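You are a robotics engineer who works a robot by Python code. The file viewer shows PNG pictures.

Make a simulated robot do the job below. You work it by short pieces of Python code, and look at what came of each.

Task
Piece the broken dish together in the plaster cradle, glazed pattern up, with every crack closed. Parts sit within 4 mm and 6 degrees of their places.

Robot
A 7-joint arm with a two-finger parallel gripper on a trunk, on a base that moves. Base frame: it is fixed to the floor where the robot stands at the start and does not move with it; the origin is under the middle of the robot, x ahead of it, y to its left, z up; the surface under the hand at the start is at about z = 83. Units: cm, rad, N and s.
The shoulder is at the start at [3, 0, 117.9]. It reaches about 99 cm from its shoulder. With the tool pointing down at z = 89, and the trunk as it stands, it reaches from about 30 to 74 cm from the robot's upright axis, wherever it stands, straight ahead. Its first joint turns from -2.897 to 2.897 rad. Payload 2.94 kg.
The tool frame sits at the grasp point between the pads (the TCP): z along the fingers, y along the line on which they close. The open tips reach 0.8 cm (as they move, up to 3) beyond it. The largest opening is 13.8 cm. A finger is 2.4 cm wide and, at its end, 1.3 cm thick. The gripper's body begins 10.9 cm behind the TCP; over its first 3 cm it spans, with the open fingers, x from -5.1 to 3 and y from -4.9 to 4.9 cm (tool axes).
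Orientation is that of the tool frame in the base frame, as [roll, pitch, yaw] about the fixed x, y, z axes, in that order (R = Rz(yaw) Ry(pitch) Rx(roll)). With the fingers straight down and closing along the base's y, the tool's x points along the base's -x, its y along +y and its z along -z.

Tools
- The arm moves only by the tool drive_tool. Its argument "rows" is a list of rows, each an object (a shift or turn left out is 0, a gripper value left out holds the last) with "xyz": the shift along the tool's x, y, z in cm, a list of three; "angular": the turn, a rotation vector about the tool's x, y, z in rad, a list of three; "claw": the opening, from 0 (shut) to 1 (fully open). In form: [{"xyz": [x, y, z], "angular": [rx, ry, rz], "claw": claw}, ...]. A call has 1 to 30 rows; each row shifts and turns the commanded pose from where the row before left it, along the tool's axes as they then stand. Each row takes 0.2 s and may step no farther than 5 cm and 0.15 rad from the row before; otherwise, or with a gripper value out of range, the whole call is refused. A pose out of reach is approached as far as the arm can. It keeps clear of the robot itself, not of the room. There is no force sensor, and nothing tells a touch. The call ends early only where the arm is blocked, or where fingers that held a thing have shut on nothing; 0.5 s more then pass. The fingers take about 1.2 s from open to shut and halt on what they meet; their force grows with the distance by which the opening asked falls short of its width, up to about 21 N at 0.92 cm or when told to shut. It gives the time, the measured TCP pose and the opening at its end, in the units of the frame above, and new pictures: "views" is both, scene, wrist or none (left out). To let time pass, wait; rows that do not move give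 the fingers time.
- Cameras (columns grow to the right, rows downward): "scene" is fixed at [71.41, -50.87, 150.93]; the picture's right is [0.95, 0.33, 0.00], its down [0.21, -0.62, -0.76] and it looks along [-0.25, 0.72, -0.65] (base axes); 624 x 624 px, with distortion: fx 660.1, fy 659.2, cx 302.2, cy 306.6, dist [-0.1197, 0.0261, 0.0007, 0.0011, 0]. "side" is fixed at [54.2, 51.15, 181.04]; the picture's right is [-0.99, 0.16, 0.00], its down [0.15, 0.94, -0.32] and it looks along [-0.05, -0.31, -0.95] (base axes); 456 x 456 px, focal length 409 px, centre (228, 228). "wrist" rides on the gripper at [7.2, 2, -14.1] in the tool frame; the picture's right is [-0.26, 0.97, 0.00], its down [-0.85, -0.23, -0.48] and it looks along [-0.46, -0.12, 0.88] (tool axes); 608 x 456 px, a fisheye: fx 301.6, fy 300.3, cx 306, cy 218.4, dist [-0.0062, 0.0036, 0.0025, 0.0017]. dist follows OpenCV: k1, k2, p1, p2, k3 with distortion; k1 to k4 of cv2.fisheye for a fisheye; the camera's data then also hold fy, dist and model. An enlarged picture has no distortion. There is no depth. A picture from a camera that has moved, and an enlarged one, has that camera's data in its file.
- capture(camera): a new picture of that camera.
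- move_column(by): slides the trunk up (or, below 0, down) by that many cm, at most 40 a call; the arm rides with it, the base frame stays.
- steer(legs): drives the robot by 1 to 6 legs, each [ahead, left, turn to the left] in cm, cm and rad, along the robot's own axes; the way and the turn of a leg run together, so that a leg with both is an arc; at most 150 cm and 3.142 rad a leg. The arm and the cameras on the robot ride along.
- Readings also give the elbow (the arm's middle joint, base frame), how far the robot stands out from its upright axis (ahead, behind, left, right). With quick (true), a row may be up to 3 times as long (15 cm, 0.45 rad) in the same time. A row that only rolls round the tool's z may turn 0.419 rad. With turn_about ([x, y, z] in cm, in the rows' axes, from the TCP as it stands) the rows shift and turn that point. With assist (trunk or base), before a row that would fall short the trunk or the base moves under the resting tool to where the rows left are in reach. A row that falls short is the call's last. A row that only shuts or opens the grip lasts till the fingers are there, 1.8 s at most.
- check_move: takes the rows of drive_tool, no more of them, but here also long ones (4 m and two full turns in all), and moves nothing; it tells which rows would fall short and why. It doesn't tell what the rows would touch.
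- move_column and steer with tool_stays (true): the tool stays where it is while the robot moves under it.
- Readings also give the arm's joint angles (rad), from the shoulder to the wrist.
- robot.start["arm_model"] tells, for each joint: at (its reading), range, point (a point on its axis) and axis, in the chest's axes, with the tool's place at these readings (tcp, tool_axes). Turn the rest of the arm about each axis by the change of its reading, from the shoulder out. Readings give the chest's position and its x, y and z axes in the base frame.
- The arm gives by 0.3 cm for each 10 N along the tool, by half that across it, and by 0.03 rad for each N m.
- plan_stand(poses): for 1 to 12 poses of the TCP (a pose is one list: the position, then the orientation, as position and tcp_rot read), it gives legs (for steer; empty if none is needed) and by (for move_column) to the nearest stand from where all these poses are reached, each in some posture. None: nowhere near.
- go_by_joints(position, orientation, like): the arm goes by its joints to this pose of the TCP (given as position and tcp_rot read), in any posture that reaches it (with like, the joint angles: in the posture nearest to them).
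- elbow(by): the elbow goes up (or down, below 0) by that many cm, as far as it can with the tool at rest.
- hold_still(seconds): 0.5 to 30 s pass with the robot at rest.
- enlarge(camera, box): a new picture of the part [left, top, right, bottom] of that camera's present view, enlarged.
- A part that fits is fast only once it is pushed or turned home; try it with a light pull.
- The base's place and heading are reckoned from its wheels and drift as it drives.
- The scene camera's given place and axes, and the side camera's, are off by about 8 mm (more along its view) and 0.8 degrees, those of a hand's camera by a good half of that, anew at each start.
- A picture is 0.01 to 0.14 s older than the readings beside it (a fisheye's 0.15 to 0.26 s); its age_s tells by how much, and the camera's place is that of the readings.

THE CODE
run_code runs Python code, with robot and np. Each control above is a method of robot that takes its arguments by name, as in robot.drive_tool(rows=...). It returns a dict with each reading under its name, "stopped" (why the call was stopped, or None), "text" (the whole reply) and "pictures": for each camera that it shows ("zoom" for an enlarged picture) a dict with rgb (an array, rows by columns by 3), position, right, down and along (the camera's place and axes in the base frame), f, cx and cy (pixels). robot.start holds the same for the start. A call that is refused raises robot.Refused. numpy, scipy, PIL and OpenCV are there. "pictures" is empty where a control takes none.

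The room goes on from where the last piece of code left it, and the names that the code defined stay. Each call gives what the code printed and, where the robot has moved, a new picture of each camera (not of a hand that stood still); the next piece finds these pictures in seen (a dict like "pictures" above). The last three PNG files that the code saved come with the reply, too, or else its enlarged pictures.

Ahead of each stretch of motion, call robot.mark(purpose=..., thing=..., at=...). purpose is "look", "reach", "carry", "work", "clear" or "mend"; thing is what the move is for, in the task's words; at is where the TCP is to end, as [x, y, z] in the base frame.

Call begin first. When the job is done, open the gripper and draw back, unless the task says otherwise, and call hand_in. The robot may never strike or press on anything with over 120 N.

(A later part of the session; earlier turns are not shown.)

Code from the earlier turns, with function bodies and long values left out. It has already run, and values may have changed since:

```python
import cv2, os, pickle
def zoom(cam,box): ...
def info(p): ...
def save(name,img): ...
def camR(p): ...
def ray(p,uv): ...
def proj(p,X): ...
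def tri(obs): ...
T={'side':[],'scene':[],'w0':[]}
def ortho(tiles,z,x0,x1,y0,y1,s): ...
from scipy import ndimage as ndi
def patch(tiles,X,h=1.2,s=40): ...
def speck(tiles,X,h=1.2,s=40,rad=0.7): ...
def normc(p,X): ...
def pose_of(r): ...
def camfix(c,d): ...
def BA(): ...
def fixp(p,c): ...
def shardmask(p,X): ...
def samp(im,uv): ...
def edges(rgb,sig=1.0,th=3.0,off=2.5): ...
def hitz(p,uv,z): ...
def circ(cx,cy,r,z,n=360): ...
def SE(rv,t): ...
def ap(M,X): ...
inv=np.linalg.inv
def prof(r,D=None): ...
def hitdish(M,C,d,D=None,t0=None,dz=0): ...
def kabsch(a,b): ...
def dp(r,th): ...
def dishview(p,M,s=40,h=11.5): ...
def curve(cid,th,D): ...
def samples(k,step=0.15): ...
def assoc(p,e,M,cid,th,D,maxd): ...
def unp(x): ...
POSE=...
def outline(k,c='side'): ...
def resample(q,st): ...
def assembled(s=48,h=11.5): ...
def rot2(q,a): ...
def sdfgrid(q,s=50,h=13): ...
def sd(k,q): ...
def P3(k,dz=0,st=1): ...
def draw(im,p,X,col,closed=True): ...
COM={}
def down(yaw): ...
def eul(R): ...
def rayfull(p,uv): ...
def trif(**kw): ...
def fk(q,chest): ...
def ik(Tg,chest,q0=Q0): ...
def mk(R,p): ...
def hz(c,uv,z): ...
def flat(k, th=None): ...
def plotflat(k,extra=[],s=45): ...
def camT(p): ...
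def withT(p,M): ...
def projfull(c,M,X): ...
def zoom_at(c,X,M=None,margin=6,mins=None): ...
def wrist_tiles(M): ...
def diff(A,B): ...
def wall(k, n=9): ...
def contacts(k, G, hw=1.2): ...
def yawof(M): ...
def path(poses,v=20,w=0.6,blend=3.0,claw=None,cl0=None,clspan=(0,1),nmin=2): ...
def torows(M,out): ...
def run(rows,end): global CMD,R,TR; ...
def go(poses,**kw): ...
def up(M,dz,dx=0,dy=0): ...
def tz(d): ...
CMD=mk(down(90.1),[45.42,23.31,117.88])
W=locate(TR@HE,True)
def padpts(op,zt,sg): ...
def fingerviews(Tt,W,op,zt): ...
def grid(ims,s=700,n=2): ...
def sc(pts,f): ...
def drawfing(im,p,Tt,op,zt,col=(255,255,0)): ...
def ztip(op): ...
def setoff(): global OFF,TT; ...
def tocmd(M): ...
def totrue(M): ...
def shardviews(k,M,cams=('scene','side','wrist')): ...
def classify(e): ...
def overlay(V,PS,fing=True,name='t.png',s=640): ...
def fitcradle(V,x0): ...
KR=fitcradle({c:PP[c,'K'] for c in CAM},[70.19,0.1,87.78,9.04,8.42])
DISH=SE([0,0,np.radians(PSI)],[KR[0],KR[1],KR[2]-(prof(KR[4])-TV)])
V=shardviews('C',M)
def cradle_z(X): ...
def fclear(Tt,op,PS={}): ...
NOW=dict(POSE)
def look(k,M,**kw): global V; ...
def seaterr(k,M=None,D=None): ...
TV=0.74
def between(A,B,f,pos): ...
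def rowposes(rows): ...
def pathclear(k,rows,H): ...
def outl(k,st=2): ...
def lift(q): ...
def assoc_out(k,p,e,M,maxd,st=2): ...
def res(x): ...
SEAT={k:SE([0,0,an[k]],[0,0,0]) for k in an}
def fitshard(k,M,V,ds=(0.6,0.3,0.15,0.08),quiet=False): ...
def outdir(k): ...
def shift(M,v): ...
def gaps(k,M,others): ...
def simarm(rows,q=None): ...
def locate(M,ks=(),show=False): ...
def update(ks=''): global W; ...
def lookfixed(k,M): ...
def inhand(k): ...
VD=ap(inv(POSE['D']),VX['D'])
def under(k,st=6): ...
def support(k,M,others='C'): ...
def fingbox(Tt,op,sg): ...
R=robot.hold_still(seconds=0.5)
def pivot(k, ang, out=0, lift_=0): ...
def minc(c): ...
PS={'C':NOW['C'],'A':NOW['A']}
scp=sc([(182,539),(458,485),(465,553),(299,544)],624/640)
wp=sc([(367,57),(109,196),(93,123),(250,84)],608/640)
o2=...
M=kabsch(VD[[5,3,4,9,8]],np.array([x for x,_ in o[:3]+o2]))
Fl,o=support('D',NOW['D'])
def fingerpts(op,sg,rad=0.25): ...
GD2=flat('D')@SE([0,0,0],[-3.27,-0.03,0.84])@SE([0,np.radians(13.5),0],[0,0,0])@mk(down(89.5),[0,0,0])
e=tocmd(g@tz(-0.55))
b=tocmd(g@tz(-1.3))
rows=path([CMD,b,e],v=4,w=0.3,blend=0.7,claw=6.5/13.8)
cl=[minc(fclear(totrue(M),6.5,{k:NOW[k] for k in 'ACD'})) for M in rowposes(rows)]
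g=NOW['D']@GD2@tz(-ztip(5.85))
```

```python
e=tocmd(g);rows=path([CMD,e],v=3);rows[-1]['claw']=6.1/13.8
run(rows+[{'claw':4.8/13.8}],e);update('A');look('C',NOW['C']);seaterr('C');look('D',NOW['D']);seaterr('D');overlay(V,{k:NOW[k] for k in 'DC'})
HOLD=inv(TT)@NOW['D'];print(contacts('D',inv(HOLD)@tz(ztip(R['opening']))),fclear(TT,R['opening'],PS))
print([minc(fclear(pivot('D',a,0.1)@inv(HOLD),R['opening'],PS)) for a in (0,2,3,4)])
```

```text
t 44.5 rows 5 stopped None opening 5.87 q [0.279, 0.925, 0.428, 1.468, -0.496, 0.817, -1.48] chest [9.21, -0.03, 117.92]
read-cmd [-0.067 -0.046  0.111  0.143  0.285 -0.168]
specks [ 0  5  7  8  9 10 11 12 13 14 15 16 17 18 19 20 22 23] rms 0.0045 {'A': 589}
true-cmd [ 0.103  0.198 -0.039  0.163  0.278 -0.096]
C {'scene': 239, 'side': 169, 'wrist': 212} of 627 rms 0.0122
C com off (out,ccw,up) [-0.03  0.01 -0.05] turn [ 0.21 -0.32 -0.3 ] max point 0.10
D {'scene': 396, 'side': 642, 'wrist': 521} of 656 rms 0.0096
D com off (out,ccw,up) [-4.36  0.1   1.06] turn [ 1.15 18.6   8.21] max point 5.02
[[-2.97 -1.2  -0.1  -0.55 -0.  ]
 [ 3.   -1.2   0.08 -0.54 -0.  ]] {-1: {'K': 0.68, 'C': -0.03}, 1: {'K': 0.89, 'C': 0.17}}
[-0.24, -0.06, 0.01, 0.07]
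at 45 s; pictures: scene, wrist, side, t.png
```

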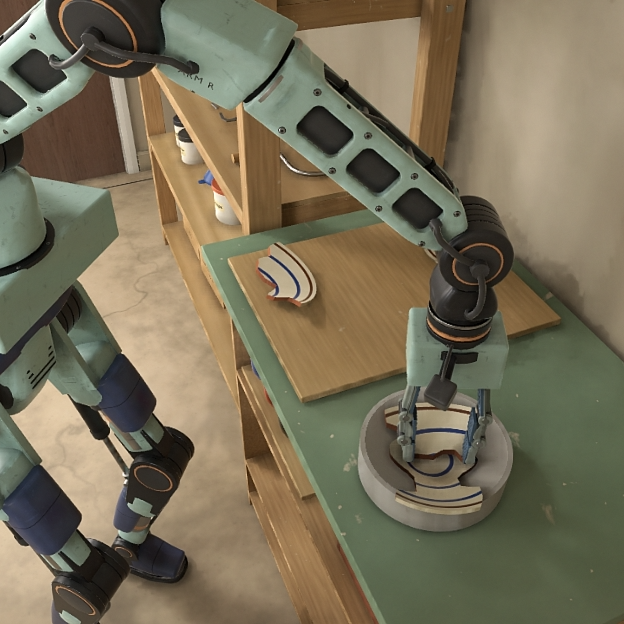

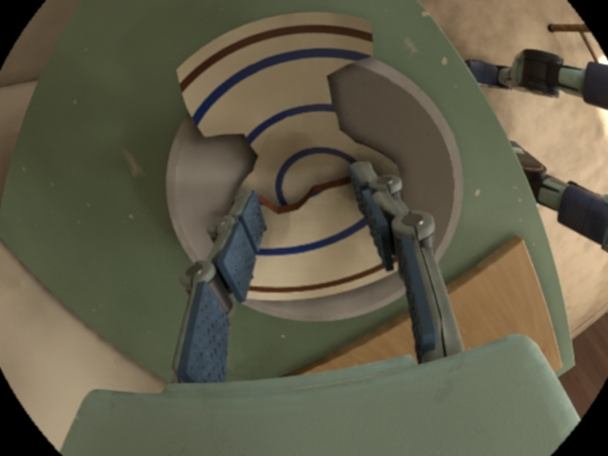

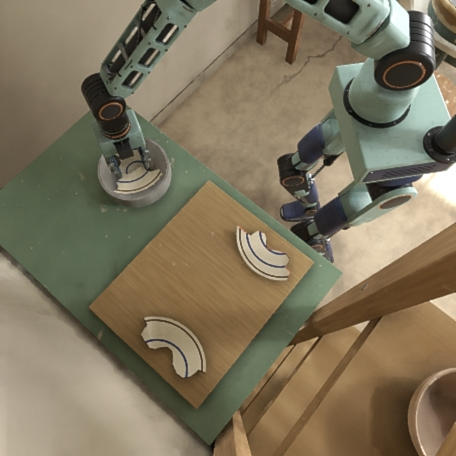

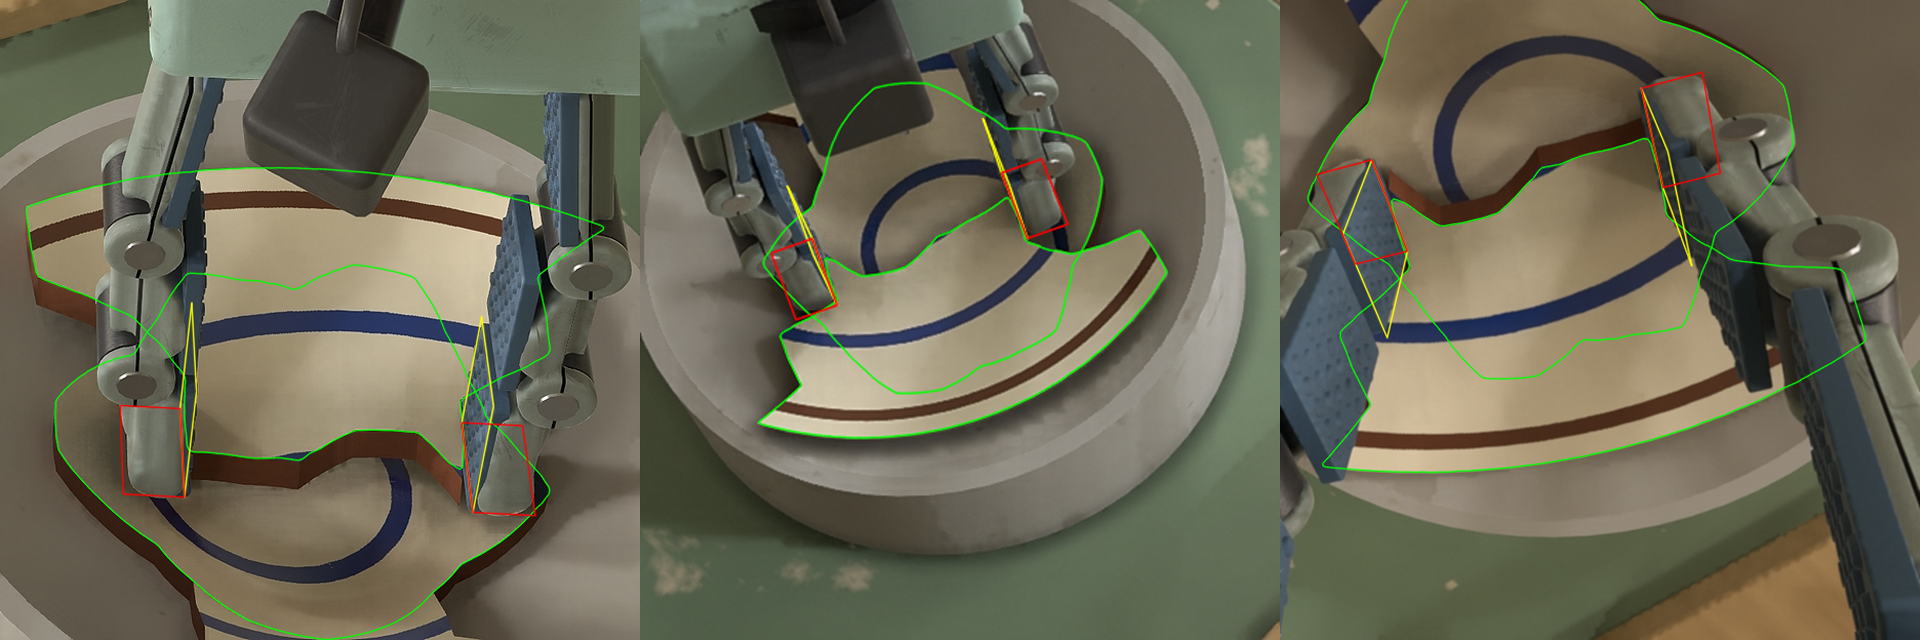

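```python
def sclear(k,M,others):
    Fl,o=support(k,M,others);return {j:round(float(v.min()),2) for j,v in o.items() if v.min()<8}
tg=pivot('D',3,0.12)@inv(HOLD);OFF=np.array([0.15,0.2,0,0.1,0.15,-0.05])
e=tocmd(up(tg,0.85));a=up(CMD,0.6)
rows=path([CMD,a,e],v=3.5,w=0.25,blend=0.5)
cl=[min(sclear('D',totrue(M)@HOLD,'C').values()) for M in rowposes(rows)];print(cl,[minc(fclear(totrue(M),5.87,PS)) for M in rowposes(rows)]);assert min(cl[1:])>0.2
robot.mark(purpose='mend',thing='the middle-sized rim shard of the dish',at=tg[:3,3].tolist())
run(rows,e);update('A');look('C',NOW['C']);seaterr('C');M=TT@HOLD;look('D',M);print('slip',diff(M,NOW['D']));HOLD=inv(TT)@NOW['D'];seaterr('D',up(NOW['D'],-0.85));overlay(V,{k:NOW[k] for k in 'DC'})
print(gaps('D',NOW['D'],'C'),gaps('D',pivot('D',3,0.12),'C'),sclear('D',NOW['D'],'C'))
```

```text
[0.18, 0.49, 0.68, 0.68, 0.66, 0.78, 0.75, 0.61, 0.5, 0.46] [0.14, 0.47, 0.71, 0.79, 0.84, 0.96, 0.95, 0.94, 0.89, 0.86]
t 47.0 rows 10 stopped None opening 5.87 q [0.414, 0.986, 0.576, 1.412, -0.288, 0.895, -1.541] chest [9.22, -0.03, 117.92]
read-cmd [ 0.131  0.108 -0.047  0.154  0.167 -0.144]
specks [ 0  2  4  7  8  9 10 12 13 14 15 16 17 18 19 22 23] rms 0.0051 {'A': 422}
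true-cmd [ 0.208  0.179 -0.051  0.189  0.185 -0.104]
C {'scene': 550, 'side': 319, 'wrist': 544} of 627 rms 0.0157
C com off (out,ccw,up) [-0.02  0.   -0.03] turn [-0.03 -0.08 -0.21] max point 0.05
D {'scene': 175, 'side': 590, 'wrist': 519} of 656 rms 0.0152
slip [-0.005  0.038 -0.027  0.053  0.009 -0.044]
D com off (out,ccw,up) [ 0.13 -0.06 -0.04] turn [-0.02  2.85 -0.1 ] max point 0.25
{'C': -0.01} {'C': -0.01} {'K': 0.78, 'C': 0.36}
at 47 s; pictures: scene, wrist, side, t.png
```

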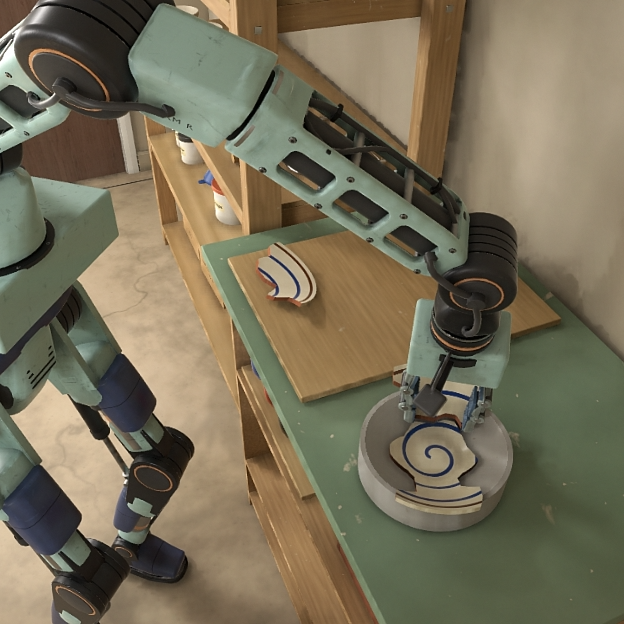

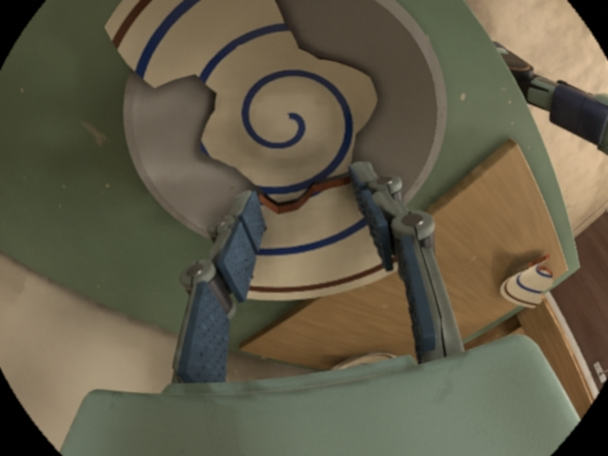

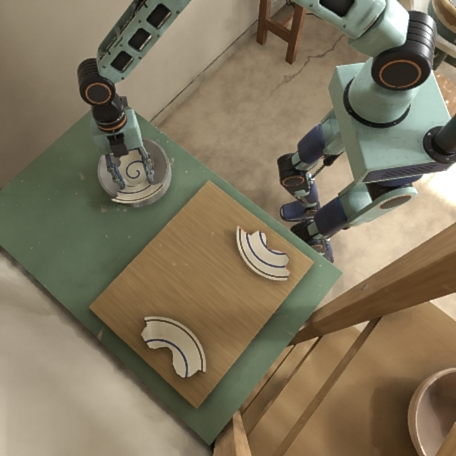

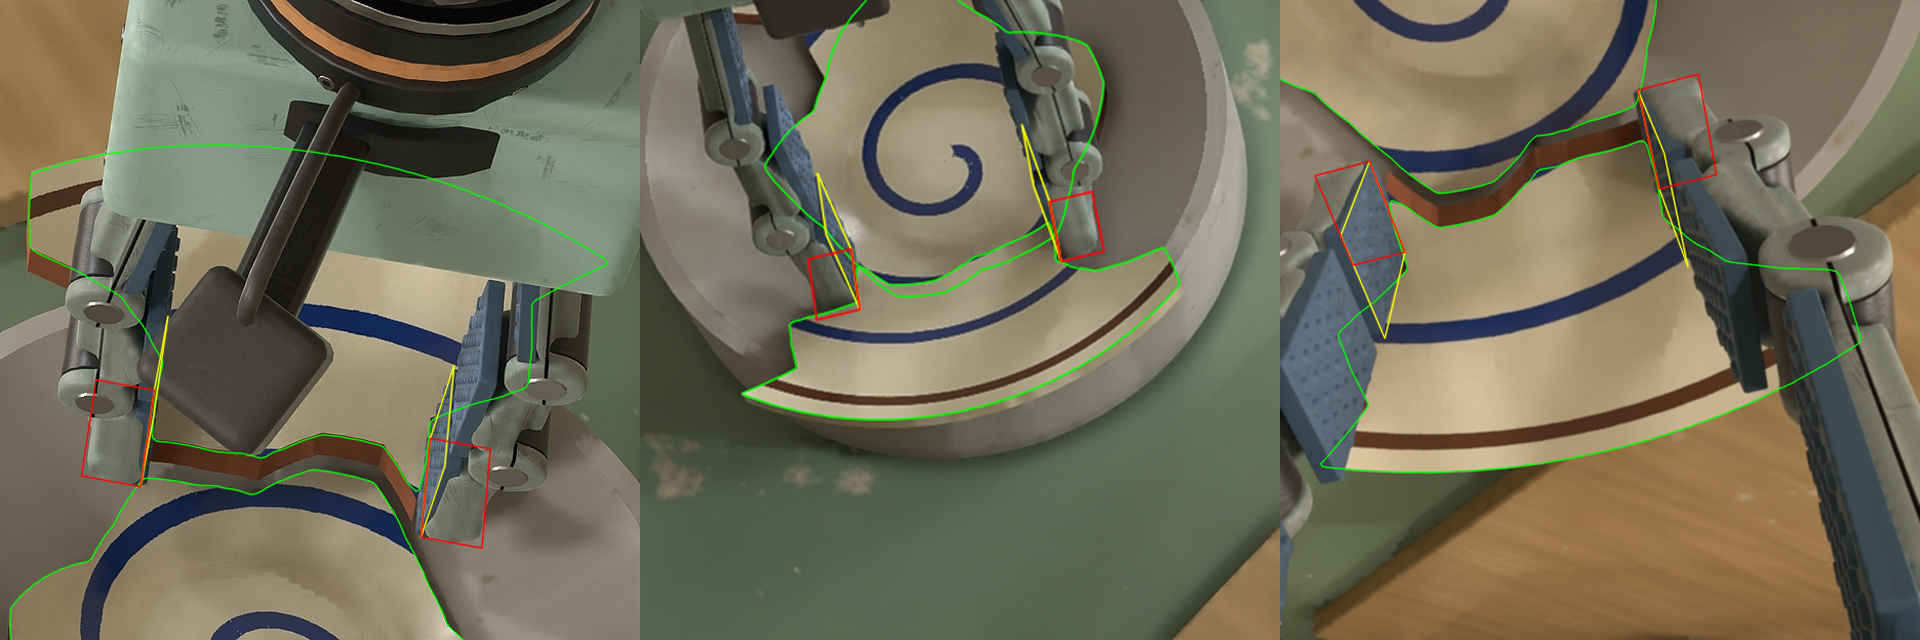

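```python
tg=pivot('D',3,0.27)@inv(HOLD);print(gaps('D',pivot('D',3,0.27),'C'),fclear(tg,5.87,PS))
go([tocmd(up(tg,0.6)),tocmd(up(tg,0.02))],v=3,blend=0.2);update('AC');M=TT@HOLD;look('D',M);print('slip',diff(M,NOW['D']));seaterr('D');overlay(V,{k:NOW[k] for k in 'DC'})
def engage(k,M,j='C'):
    Y=ap(inv(NOW[j])@M,P3(k,-TV));m=sd(j,Y)<0.5;d=prof(np.hypot(Y[m,0],Y[m,1]))-Y[m,2];return d.min().round(2),d.max().round(2)
print(gaps('D',NOW['D'],'C'),sclear('D',NOW['D'],'C'),engage('D',NOW['D']),fclear(TT,5.87,PS))
```

```text
{'C': 0.08} {-1: {'K': 0.05, 'C': 0.2}, 1: {'K': 0.07, 'C': 0.11}}
t 48.2 rows 4 stopped None opening 5.87 q [0.405, 0.993, 0.569, 1.415, -0.295, 0.881, -1.538] chest [9.22, -0.03, 117.92]
read-cmd [ 0.102  0.03   0.018 -0.058  0.286 -0.043]
specks [ 0  2  4  7  8  9 10 12 13 15 16 17 18 19 22 23] rms 0.0051 {'A': 410, 'C': 546}
true-cmd [ 0.164  0.29   0.042 -0.175  0.029  0.314]
D {'scene': 173, 'side': 603, 'wrist': 518} of 656 rms 0.0144
slip [ 0.018 -0.04  -0.014  0.263  0.011 -0.009]
D com off (out,ccw,up) [0.4  0.04 0.08] turn [0.08 3.12 0.42] max point 0.54
{'C': 0.11} {'K': 0.08} (np.float64(0.3), np.float64(0.38)) {-1: {'K': 0.12, 'C': 0.28}, 1: {'K': 0.12, 'C': 0.22}}
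at 48 s; pictures: scene, wrist, side, t.png
```

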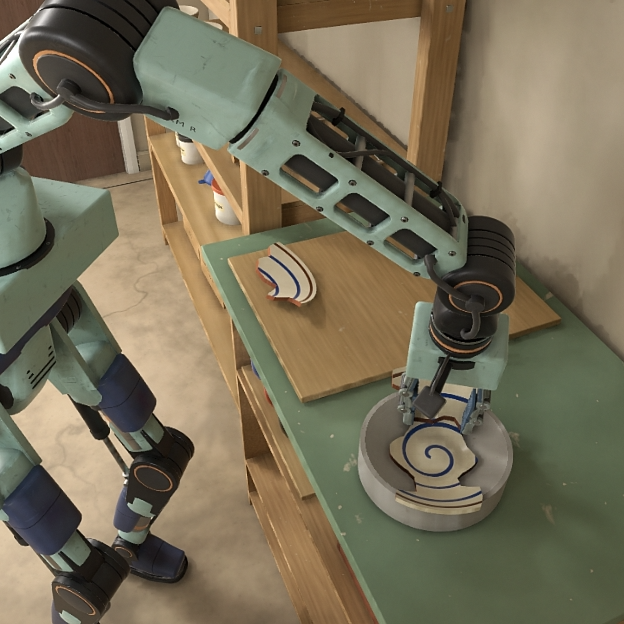

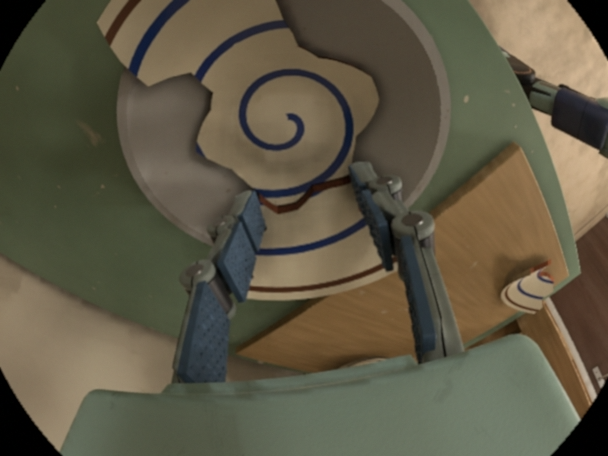

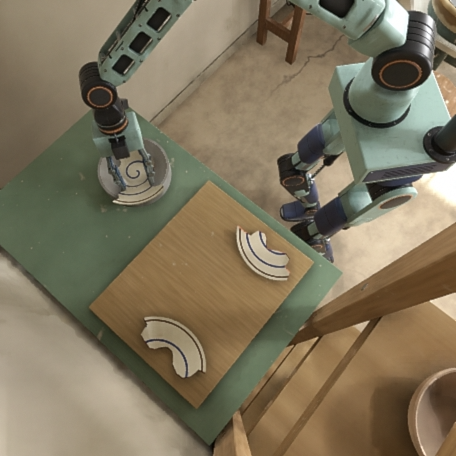

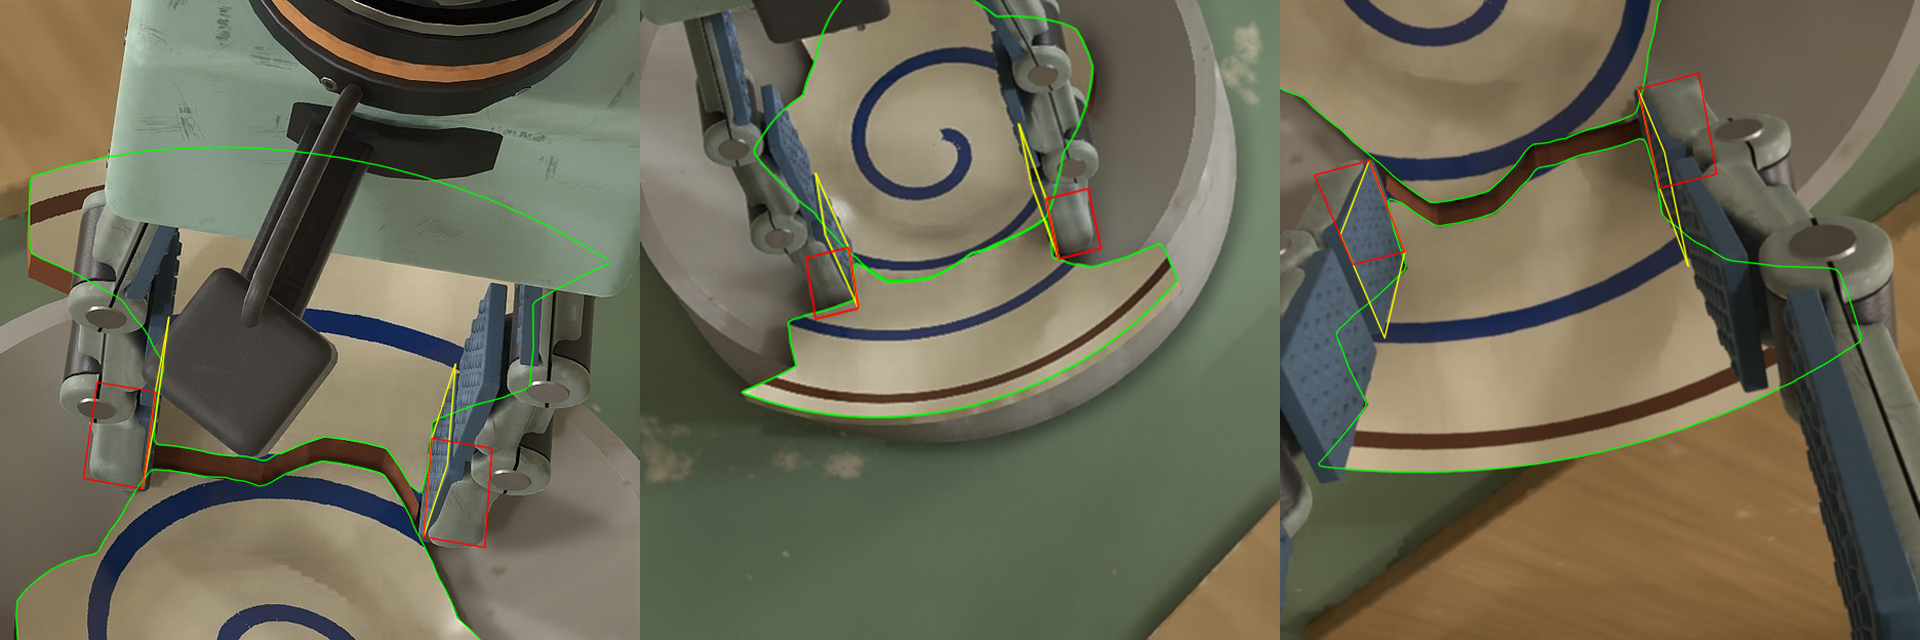

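```python
e1=shift(up(CMD,-0.11),-0.07*outdir('D'));e=shift(e1,-0.3*outdir('D'))
rows=torows(CMD,[e1,e1,e]);rows[1]={'claw':6.4/13.8}
run(rows+[{}],e);update('A');look('C',NOW['C']);seaterr('C');look('D',DISH@SEAT['D']);seaterr('D');overlay(V,{k:NOW[k] for k in 'DC'})
print(gaps('D',NOW['D'],'C'),sclear('D',NOW['D'],'C'),engage('D',NOW['D']),fclear(TT,6.4,PS))
```

```text
t 49.4 rows 4 stopped None opening 6.35 q [0.412, 0.995, 0.569, 1.415, -0.295, 0.88, -1.545] chest [9.22, -0.03, 117.92]
read-cmd [-0.081  0.048  0.038  0.01   0.181 -0.071]
specks [ 0  4  7  8  9 10 12 13 15 16 17 18 19 22 23] rms 0.0044 {'A': 440}
true-cmd [ 0.106  0.254 -0.029  0.005  0.092  0.105]
C {'scene': 543, 'side': 369, 'wrist': 540} of 627 rms 0.0167
C com off (out,ccw,up) [-0.01  0.01 -0.03] turn [-0.03 -0.1  -0.01] max point 0.04
D {'scene': 188, 'side': 620, 'wrist': 547} of 656 rms 0.0097
D com off (out,ccw,up) [-0.06  0.1  -0.03] turn [ 0.36 -0.01  0.86] max point 0.19
{'C': -0.02} {'K': -0.05, 'C': -0.75} (np.float64(0.74), np.float64(0.75)) {-1: {'K': 0.1, 'C': 0.22}, 1: {'K': 0.05, 'C': 0.17}}
at 49 s; pictures: scene, wrist, side, t.png
```

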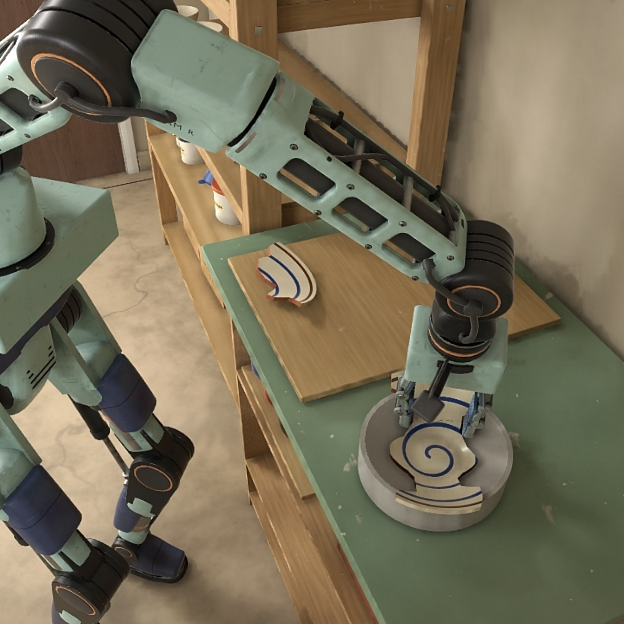

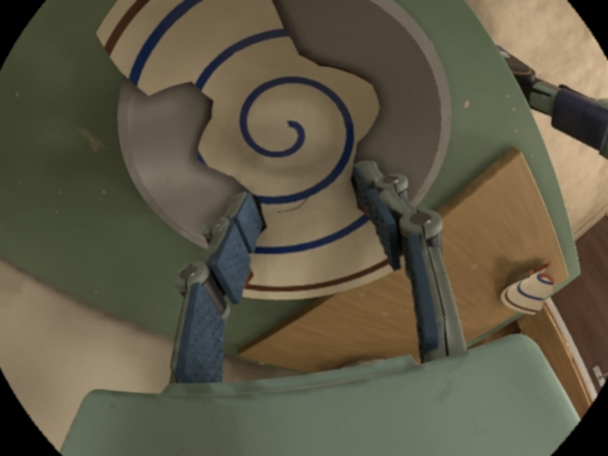

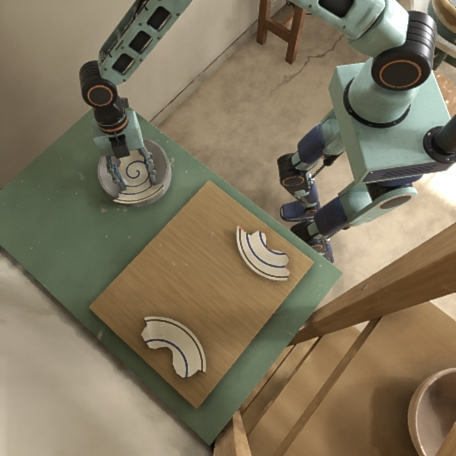

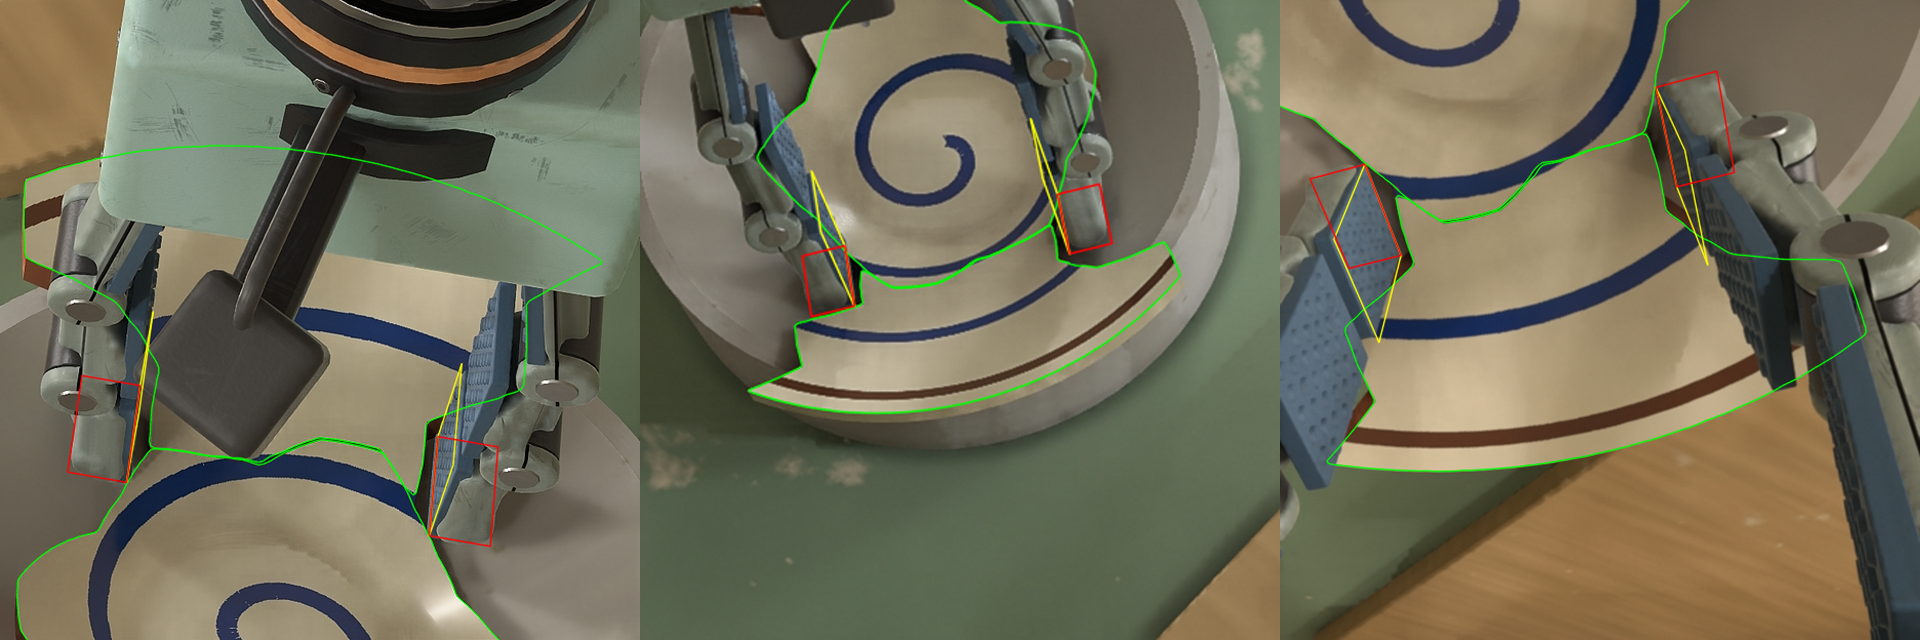

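```python
TF={c:[fixp(p,c) for p in T[c]] for c in T}
def hp(im): g=im.astype(float).mean(2);g=ndi.gaussian_filter(g,1.5)-ndi.gaussian_filter(g,8);return (g-g.mean())/g.std()
for c0 in ((50,27),(57,30),(72,32),(56,46)):
    zs=np.arange(83.85,84.25,0.02);cc=[]
    for z in zs:
        P={c:hp(patch(TF[c],[c0[0],c0[1],z],1.8,25)) for c in TF};cc.append((P['side']*P['scene']).mean())
    print(c0,zs[np.argmax(cc)].round(2),max(cc).round(2))
for k,ys in (('B',(-0.5,-0.4,-0.3,-0.2)),('E',(0.05,0.15,0.25,0.35))):
    for yaw in (180,182 if k=='B' else 178.5):
        for y in ys:
            G=flat(k)@mk(down(yaw),[0.4,y,0.0]);print(k,yaw,y,contacts(k,G,1.17).tolist(),ap(inv(G),COM[k]).round(2))
```

```text
(50, 27) 84.13 0.97
(57, 30) 84.11 0.33
(72, 32) 84.11 0.94
(56, 46) 84.11 0.96
B 180 -0.5 [[-3.54, -1.15, 0.42, -0.64, -0.62], [3.85, 1.12, 1.16, -0.15, -0.14]] [-0.48  0.61 -0.88]
B 180 -0.4 [[-3.54, -1.14, 0.52, -0.64, -0.62], [3.83, -1.14, -1.1, -0.02, -0.02]] [-0.38  0.61 -0.88]
B 180 -0.3 [[-3.54, -1.14, 0.62, -0.64, -0.62], [3.9, -1.16, -1.12, -0.04, -0.03]] [-0.28  0.61 -0.88]
B 180 -0.2 [[-3.54, -1.08, 0.72, -0.64, -0.62], [3.95, -1.14, -1.1, -0.04, -0.04]] [-0.18  0.61 -0.88]
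B 182 -0.5 [[-3.56, -1.17, 0.17, -0.64, -0.62], [4.03, 1.12, 1.15, -0.18, -0.17]] [-0.5   0.6  -0.88]
B 182 -0.4 [[-3.56, -1.16, 0.27, -0.64, -0.62], [3.92, 1.12, 1.15, -0.16, -0.15]] [-0.4   0.6  -0.88]
B 182 -0.3 [[-3.55, -1.15, 0.37, -0.65, -0.62], [3.83, 1.12, 1.16, -0.14, -0.13]] [-0.3   0.6  -0.88]
B 182 -0.2 [[-3.55, -1.15, 0.47, -0.65, -0.62], [3.84, -1.16, -1.11, -0.03, -0.03]] [-0.2   0.61 -0.88]
E 180 0.05 [[-3.53, -0.96, 1.13, -0.65, -0.62], [3.36, 1.1, 1.14, -0.06, -0.06]] [ 0.1   0.92 -1.06]
E 180 0.15 [[-3.53, -0.86, 1.14, -0.65, -0.62], [3.3, 1.12, 1.16, -0.05, -0.05]] [ 0.2   0.92 -1.06]
E 180 0.25 [[-3.53, -0.76, 1.15, -0.65, -0.62], [3.21, 1.1, 1.14, -0.04, -0.04]] [ 0.3   0.92 -1.06]
E 180 0.35 [[-3.53, -0.66, 1.16, -0.65, -0.62], [3.15, 1.13, 1.17, -0.03, -0.03]] [ 0.4   0.92 -1.06]
E 178.5 0.05 [[-3.54, -0.59, 1.13, -0.66, -0.62], [3.27, 1.11, 1.15, -0.05, -0.05]] [ 0.13  0.92 -1.06]
E 178.5 0.15 [[-3.54, -0.49, 1.14, -0.65, -0.62], [3.21, 1.12, 1.17, -0.05, -0.04]] [ 0.23  0.92 -1.06]
E 178.5 0.25 [[-3.54, -0.39, 1.15, -0.65, -0.62], [3.12, -1.16, 1.15, -0.11, -0.03]] [ 0.33  0.92 -1.06]
E 178.5 0.35 [[-3.54, -0.29, 1.16, -0.64, -0.62], [3.18, -1.16, -1.13, -0.13, -0.12]] [ 0.43  0.91 -1.06]
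at 49 s; pictures: none, as the robot has not moved
```

```python
TV=0.70;DISH[2,3]=KR[2]-(prof(KR[4])-TV);ZB=84.11
def radial(k,x,y,yaw,w,dz=-0.05):
    G=NOW[k]@flat(k)@mk(down(yaw),[x,y,0]);G[:3,:3]=down(yawof(G));G=G@SE([np.radians(0.8),0,0],[0,0,0])
    G[2,3]+=ZB+dz-ap(G,[0,w/2,0])[2];return G@tz(-ztip(w-0.1))
g=radial('B',0.26,-0.3,181.5,7.38);print(g,yawof(g),contacts('B',inv(NOW['B'])@g@tz(ztip(7.28)),1.17),[fingbox(g,7.28,s)[:,2] for s in (-1,1)])
OFF=np.array([0.2,0.3,0.1,0,0,0.15])
e=tocmd(up(g,2.0));a0=CMD@tz(-2.5);a=between(CMD,e,0.08,np.r_[a0[:2,3]+[-0.5,0],95.3]);b=between(CMD,e,0.97,np.r_[e[:2,3],94.5])
rows=path([CMD,a0,a,b,e],v=16,w=0.6,blend=2.0,claw=8.3/13.8,clspan=(0.3,1));ck=robot.check_move(rows=rows)['text'];print(ck,simarm(rows)[::4].round(2))
cl=[minc(fclear(totrue(M),r.get('claw',6.35/13.8)*13.8,NOW)) for r,M in zip(rows,rowposes(rows))];print(cl);assert min(cl)>0.3 and 'every row' in ck
robot.mark(purpose='reach',thing='the big rim shard with two blue lines',at=g[:3,3].tolist())
run(rows,e);update('B');look('B',POSE['B']);print(diff(POSE['B'],NOW['B']));overlay(V,{'B':NOW['B']})
for k in 'ACD': lookfixed(k,NOW[k]);seaterr(k)
```

```text
[[ 0.611 -0.792  0.011 42.123]
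 [-0.792 -0.611  0.009 27.2  ]
 [ 0.    -0.014 -1.    86.903]
 [ 0.     0.     0.     1.   ]] -142.34044868025998 [[-3.68 -1.14  0.39 -0.59 -0.57]
 [ 3.66 -1.13  1.16 -0.18 -0.06]] [array([84.163, 84.163, 84.181, 84.181]), array([84.06 , 84.06 , 84.042, 84.042])]
every row is in reach [[  0.42   0.98   0.57   1.42  -0.29   0.89  -1.55  41.81 -11.1  135.52]
 [  0.41   0.79   0.62   1.63  -0.31   0.86  -1.53  38.27  -9.09 141.32]
 [  0.26   0.63   0.64   1.94  -0.37   0.7   -1.39  35.27  -3.95 145.51]
 [ -0.02   0.52   0.64   2.12  -0.46   0.62  -1.16  32.57   2.33 147.72]
 [ -0.29   0.61   0.52   2.15  -0.62   0.51  -0.94  33.9    8.22 145.67]]
[0.98, 3.01, 5.32, 4.7, 3.64, 2.92, 9.34, 9.28, 9.22, 9.17, 9.12, 9.07, 7.39, 7.78, 7.77, 4.91, 2.64, 1.79]
t 53.5 rows 18 stopped None opening 8.23 q [-0.304, 0.632, 0.499, 2.145, -0.63, 0.497, -0.932] chest [9.21, -0.04, 117.92]
read-cmd [-0.103 -0.01  -0.033 -0.061  0.269 -0.336]
specks [1 2] rms 0.0008 {'B': 1045}
true-cmd [ 0.03   0.267 -0.131 -0.12   0.219 -0.183]
B {'scene': 978, 'side': 658, 'wrist': 1045} of 1053 rms 0.0089
[-0.002 -0.    -0.01   0.071  0.015  0.03 ]
A {'scene': 561, 'side': 597} of 646 rms 0.0070
A com off (out,ccw,up) [-0.12  0.02 -0.  ] turn [-0.01  0.01  0.17] max point 0.13
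C {'scene': 544, 'side': 514} of 627 rms 0.0164
C com off (out,ccw,up) [-0.01  0.01  0.01] turn [ 0.17 -0.07 -0.15] max point 0.03
D {'scene': 656, 'side': 625} of 656 rms 0.0089
D com off (out,ccw,up) [-0.04  0.1  -0.  ] turn [0.36 0.   0.86] max point 0.18
at 53 s; pictures: scene, wrist, side, t.png
```

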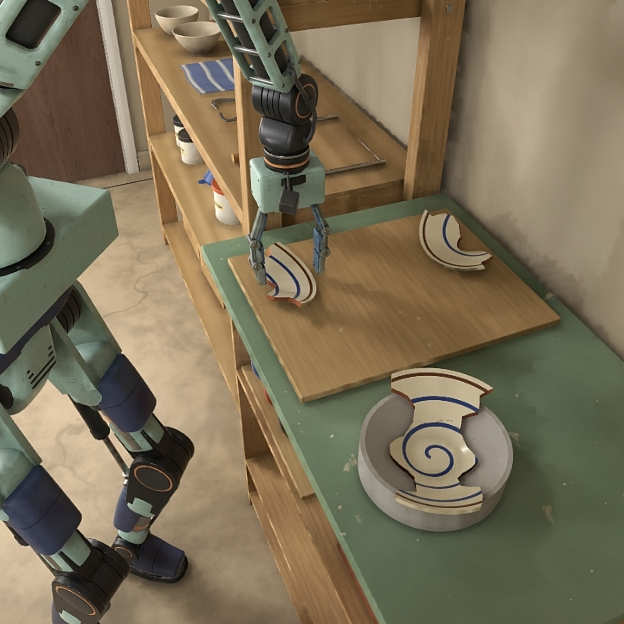

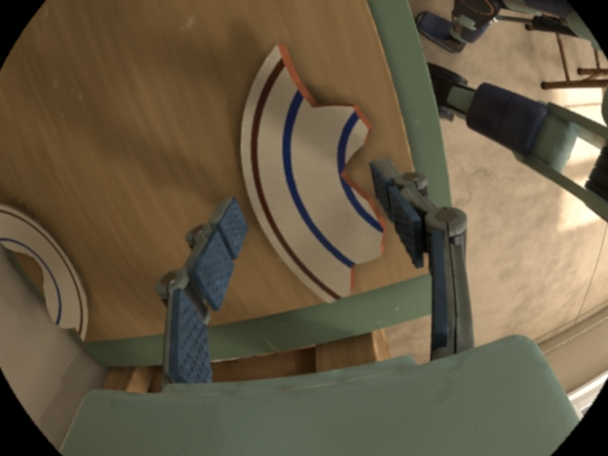

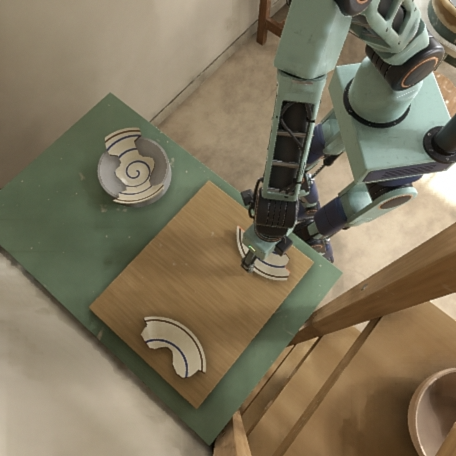

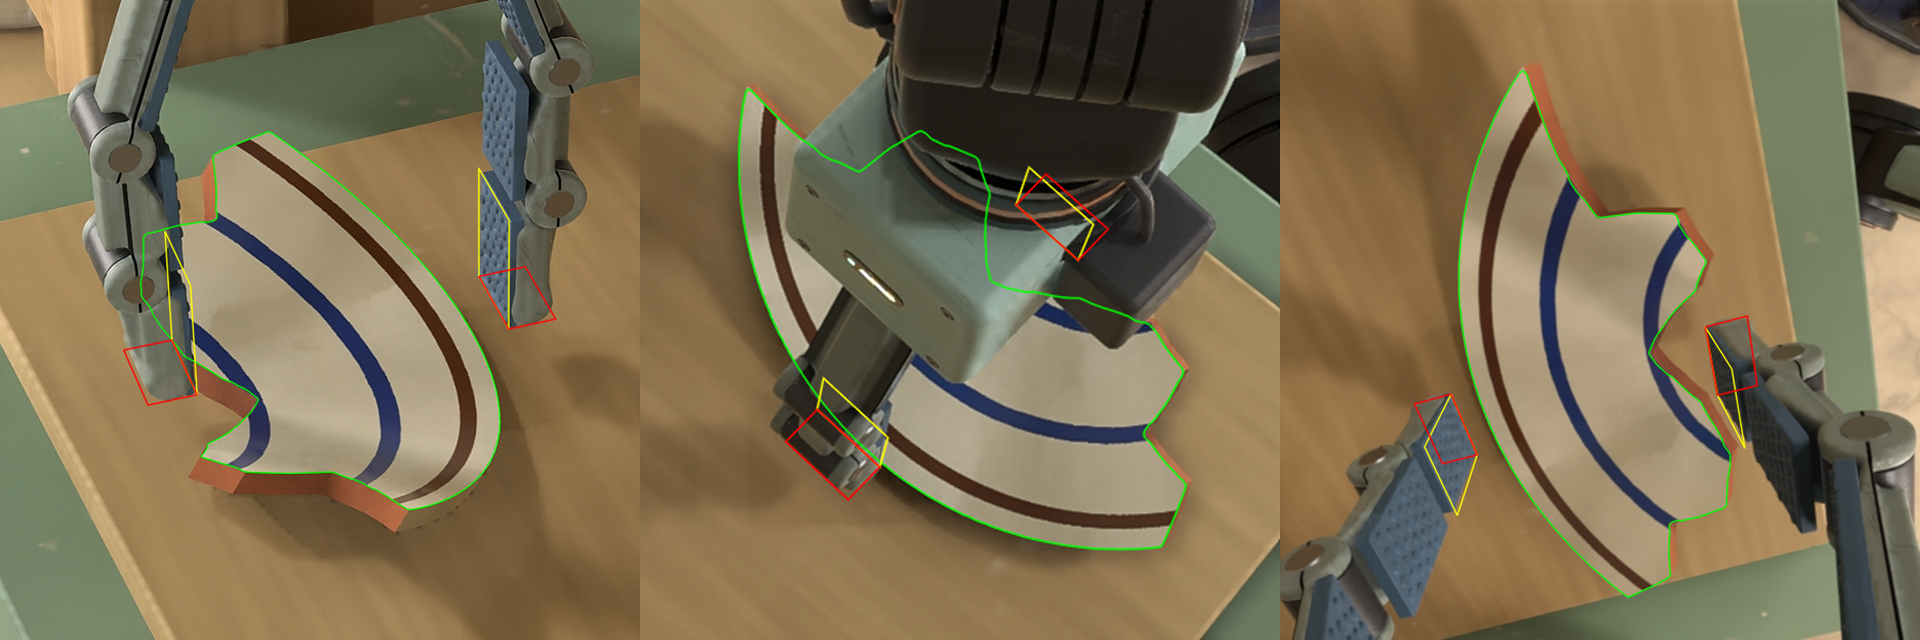

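```python
OFF=np.array([0.08,0.27,-0.07,-0.05,0.1,-0.05])
go([tocmd(g)],v=4);update('B');print(diff(g,TT));print(contacts('B',inv(NOW['B'])@TT@tz(ztip(7.28)),1.17),[fingbox(TT,7.28,s)[:,2] for s in (-1,1)])
def tipviews(name='t.png'):
    ims=[]
    for c in ('scene','wrist'):
        for sg in (-1,1):
            p=zoom_at(c,fingbox(TT,R['opening'],sg),W if c=='wrist' else None,mins=50 if c=='scene' else 70);im=p['rgb'].copy()
            for X in fingbox(TT,R['opening']+0.1,sg)[:2]: cv2.circle(im,tuple(int(round(v)) for v in proj(p,X)[0]),2,(255,255,0),-1)
            ims.append(im)
    save(name,grid(ims,600))
tipviews()
```

```text
t 54.7 rows 5 stopped None opening 8.23 q [-0.333, 0.67, 0.461, 2.138, -0.667, 0.463, -0.911] chest [9.22, -0.03, 117.92]
read-cmd [-0.023 -0.06   0.217 -0.042  0.278 -0.135]
specks [1 2] rms 0.0080 {'B': 1044}
true-cmd [-0.066  0.26   0.077 -0.083  0.233  0.064]
[-0.146 -0.01   0.147 -0.032  0.133  0.114]
[[-3.8  -1.15  0.47 -0.45 -0.42]
 [ 3.49 -1.14 -1.1  -0.06 -0.05]] [array([84.301, 84.304, 84.319, 84.316]), array([84.214, 84.217, 84.201, 84.199])]
at 55 s; pictures: scene, wrist, side, t.png
```

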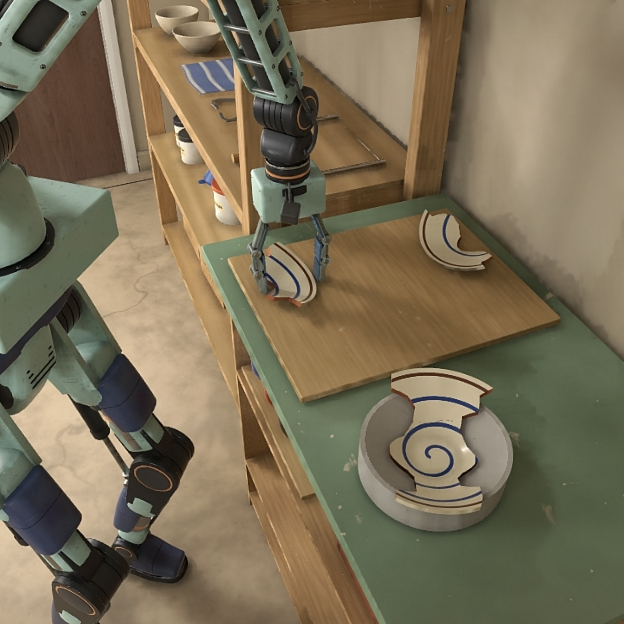

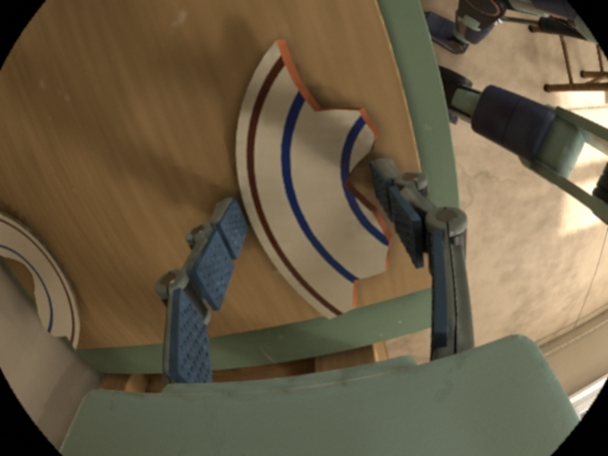

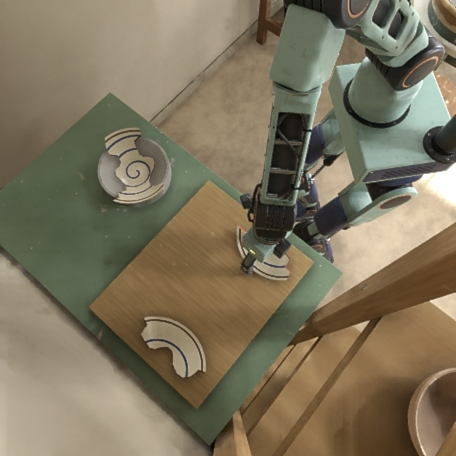

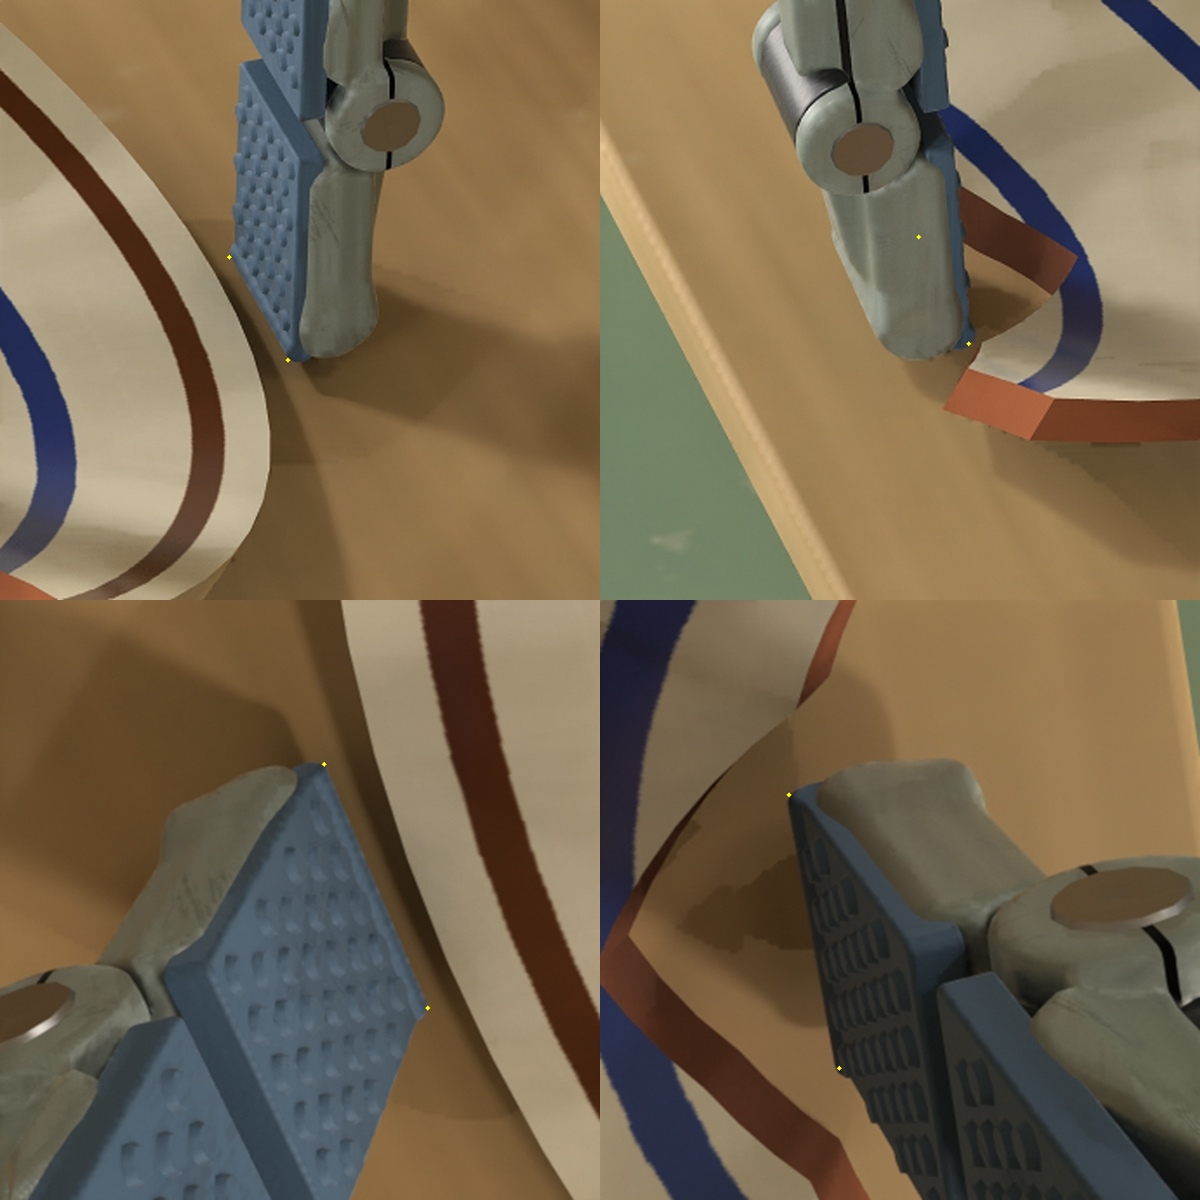

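```python
e=tocmd(g);run(torows(CMD,[e])+[{},{'claw':6.2/13.8}],e)
lookfixed('B',NOW['B']);update('B');look('B',NOW['B']);print((ap(NOW['B'],COM['B'])-ap(POSE['B'],COM['B'])),diff(POSE['B'],NOW['B'])[3:]);HOLD=inv(TT)@NOW['B']
print(diff(g,TT));print(contacts('B',inv(HOLD)@tz(ztip(R['opening'])),1.17),[fingbox(TT,R['opening'],s)[:,2] for s in (-1,1)]);tipviews()
```

```text
t 55.9 rows 3 stopped None opening 7.19 q [-0.337, 0.67, 0.457, 2.138, -0.668, 0.463, -0.906] chest [9.18, -0.06, 117.93]
read-cmd [-0.118 -0.13   0.215 -0.211  0.306  0.036]
B {'scene': 930, 'side': 613} of 1053 rms 0.0099
specks [1] rms 0.0007 {'B': 1022}
true-cmd [-0.196  0.199  0.15  -0.19   0.209  0.186]
B {'scene': 931, 'side': 611, 'wrist': 1024} of 1053 rms 0.0083
[-0.124 -0.12  -0.006] [0.098 0.068 0.722]
[-0.131 -0.061  0.072 -0.107 -0.025  0.122]
[[-3.65 -1.13  0.53 -0.53 -0.51]
 [ 3.74 -1.14 -1.1  -0.01 -0.  ]] [array([84.222, 84.218, 84.235, 84.239]), array([84.126, 84.122, 84.105, 84.109])]
at 56 s; pictures: scene, wrist, side, t.png
```

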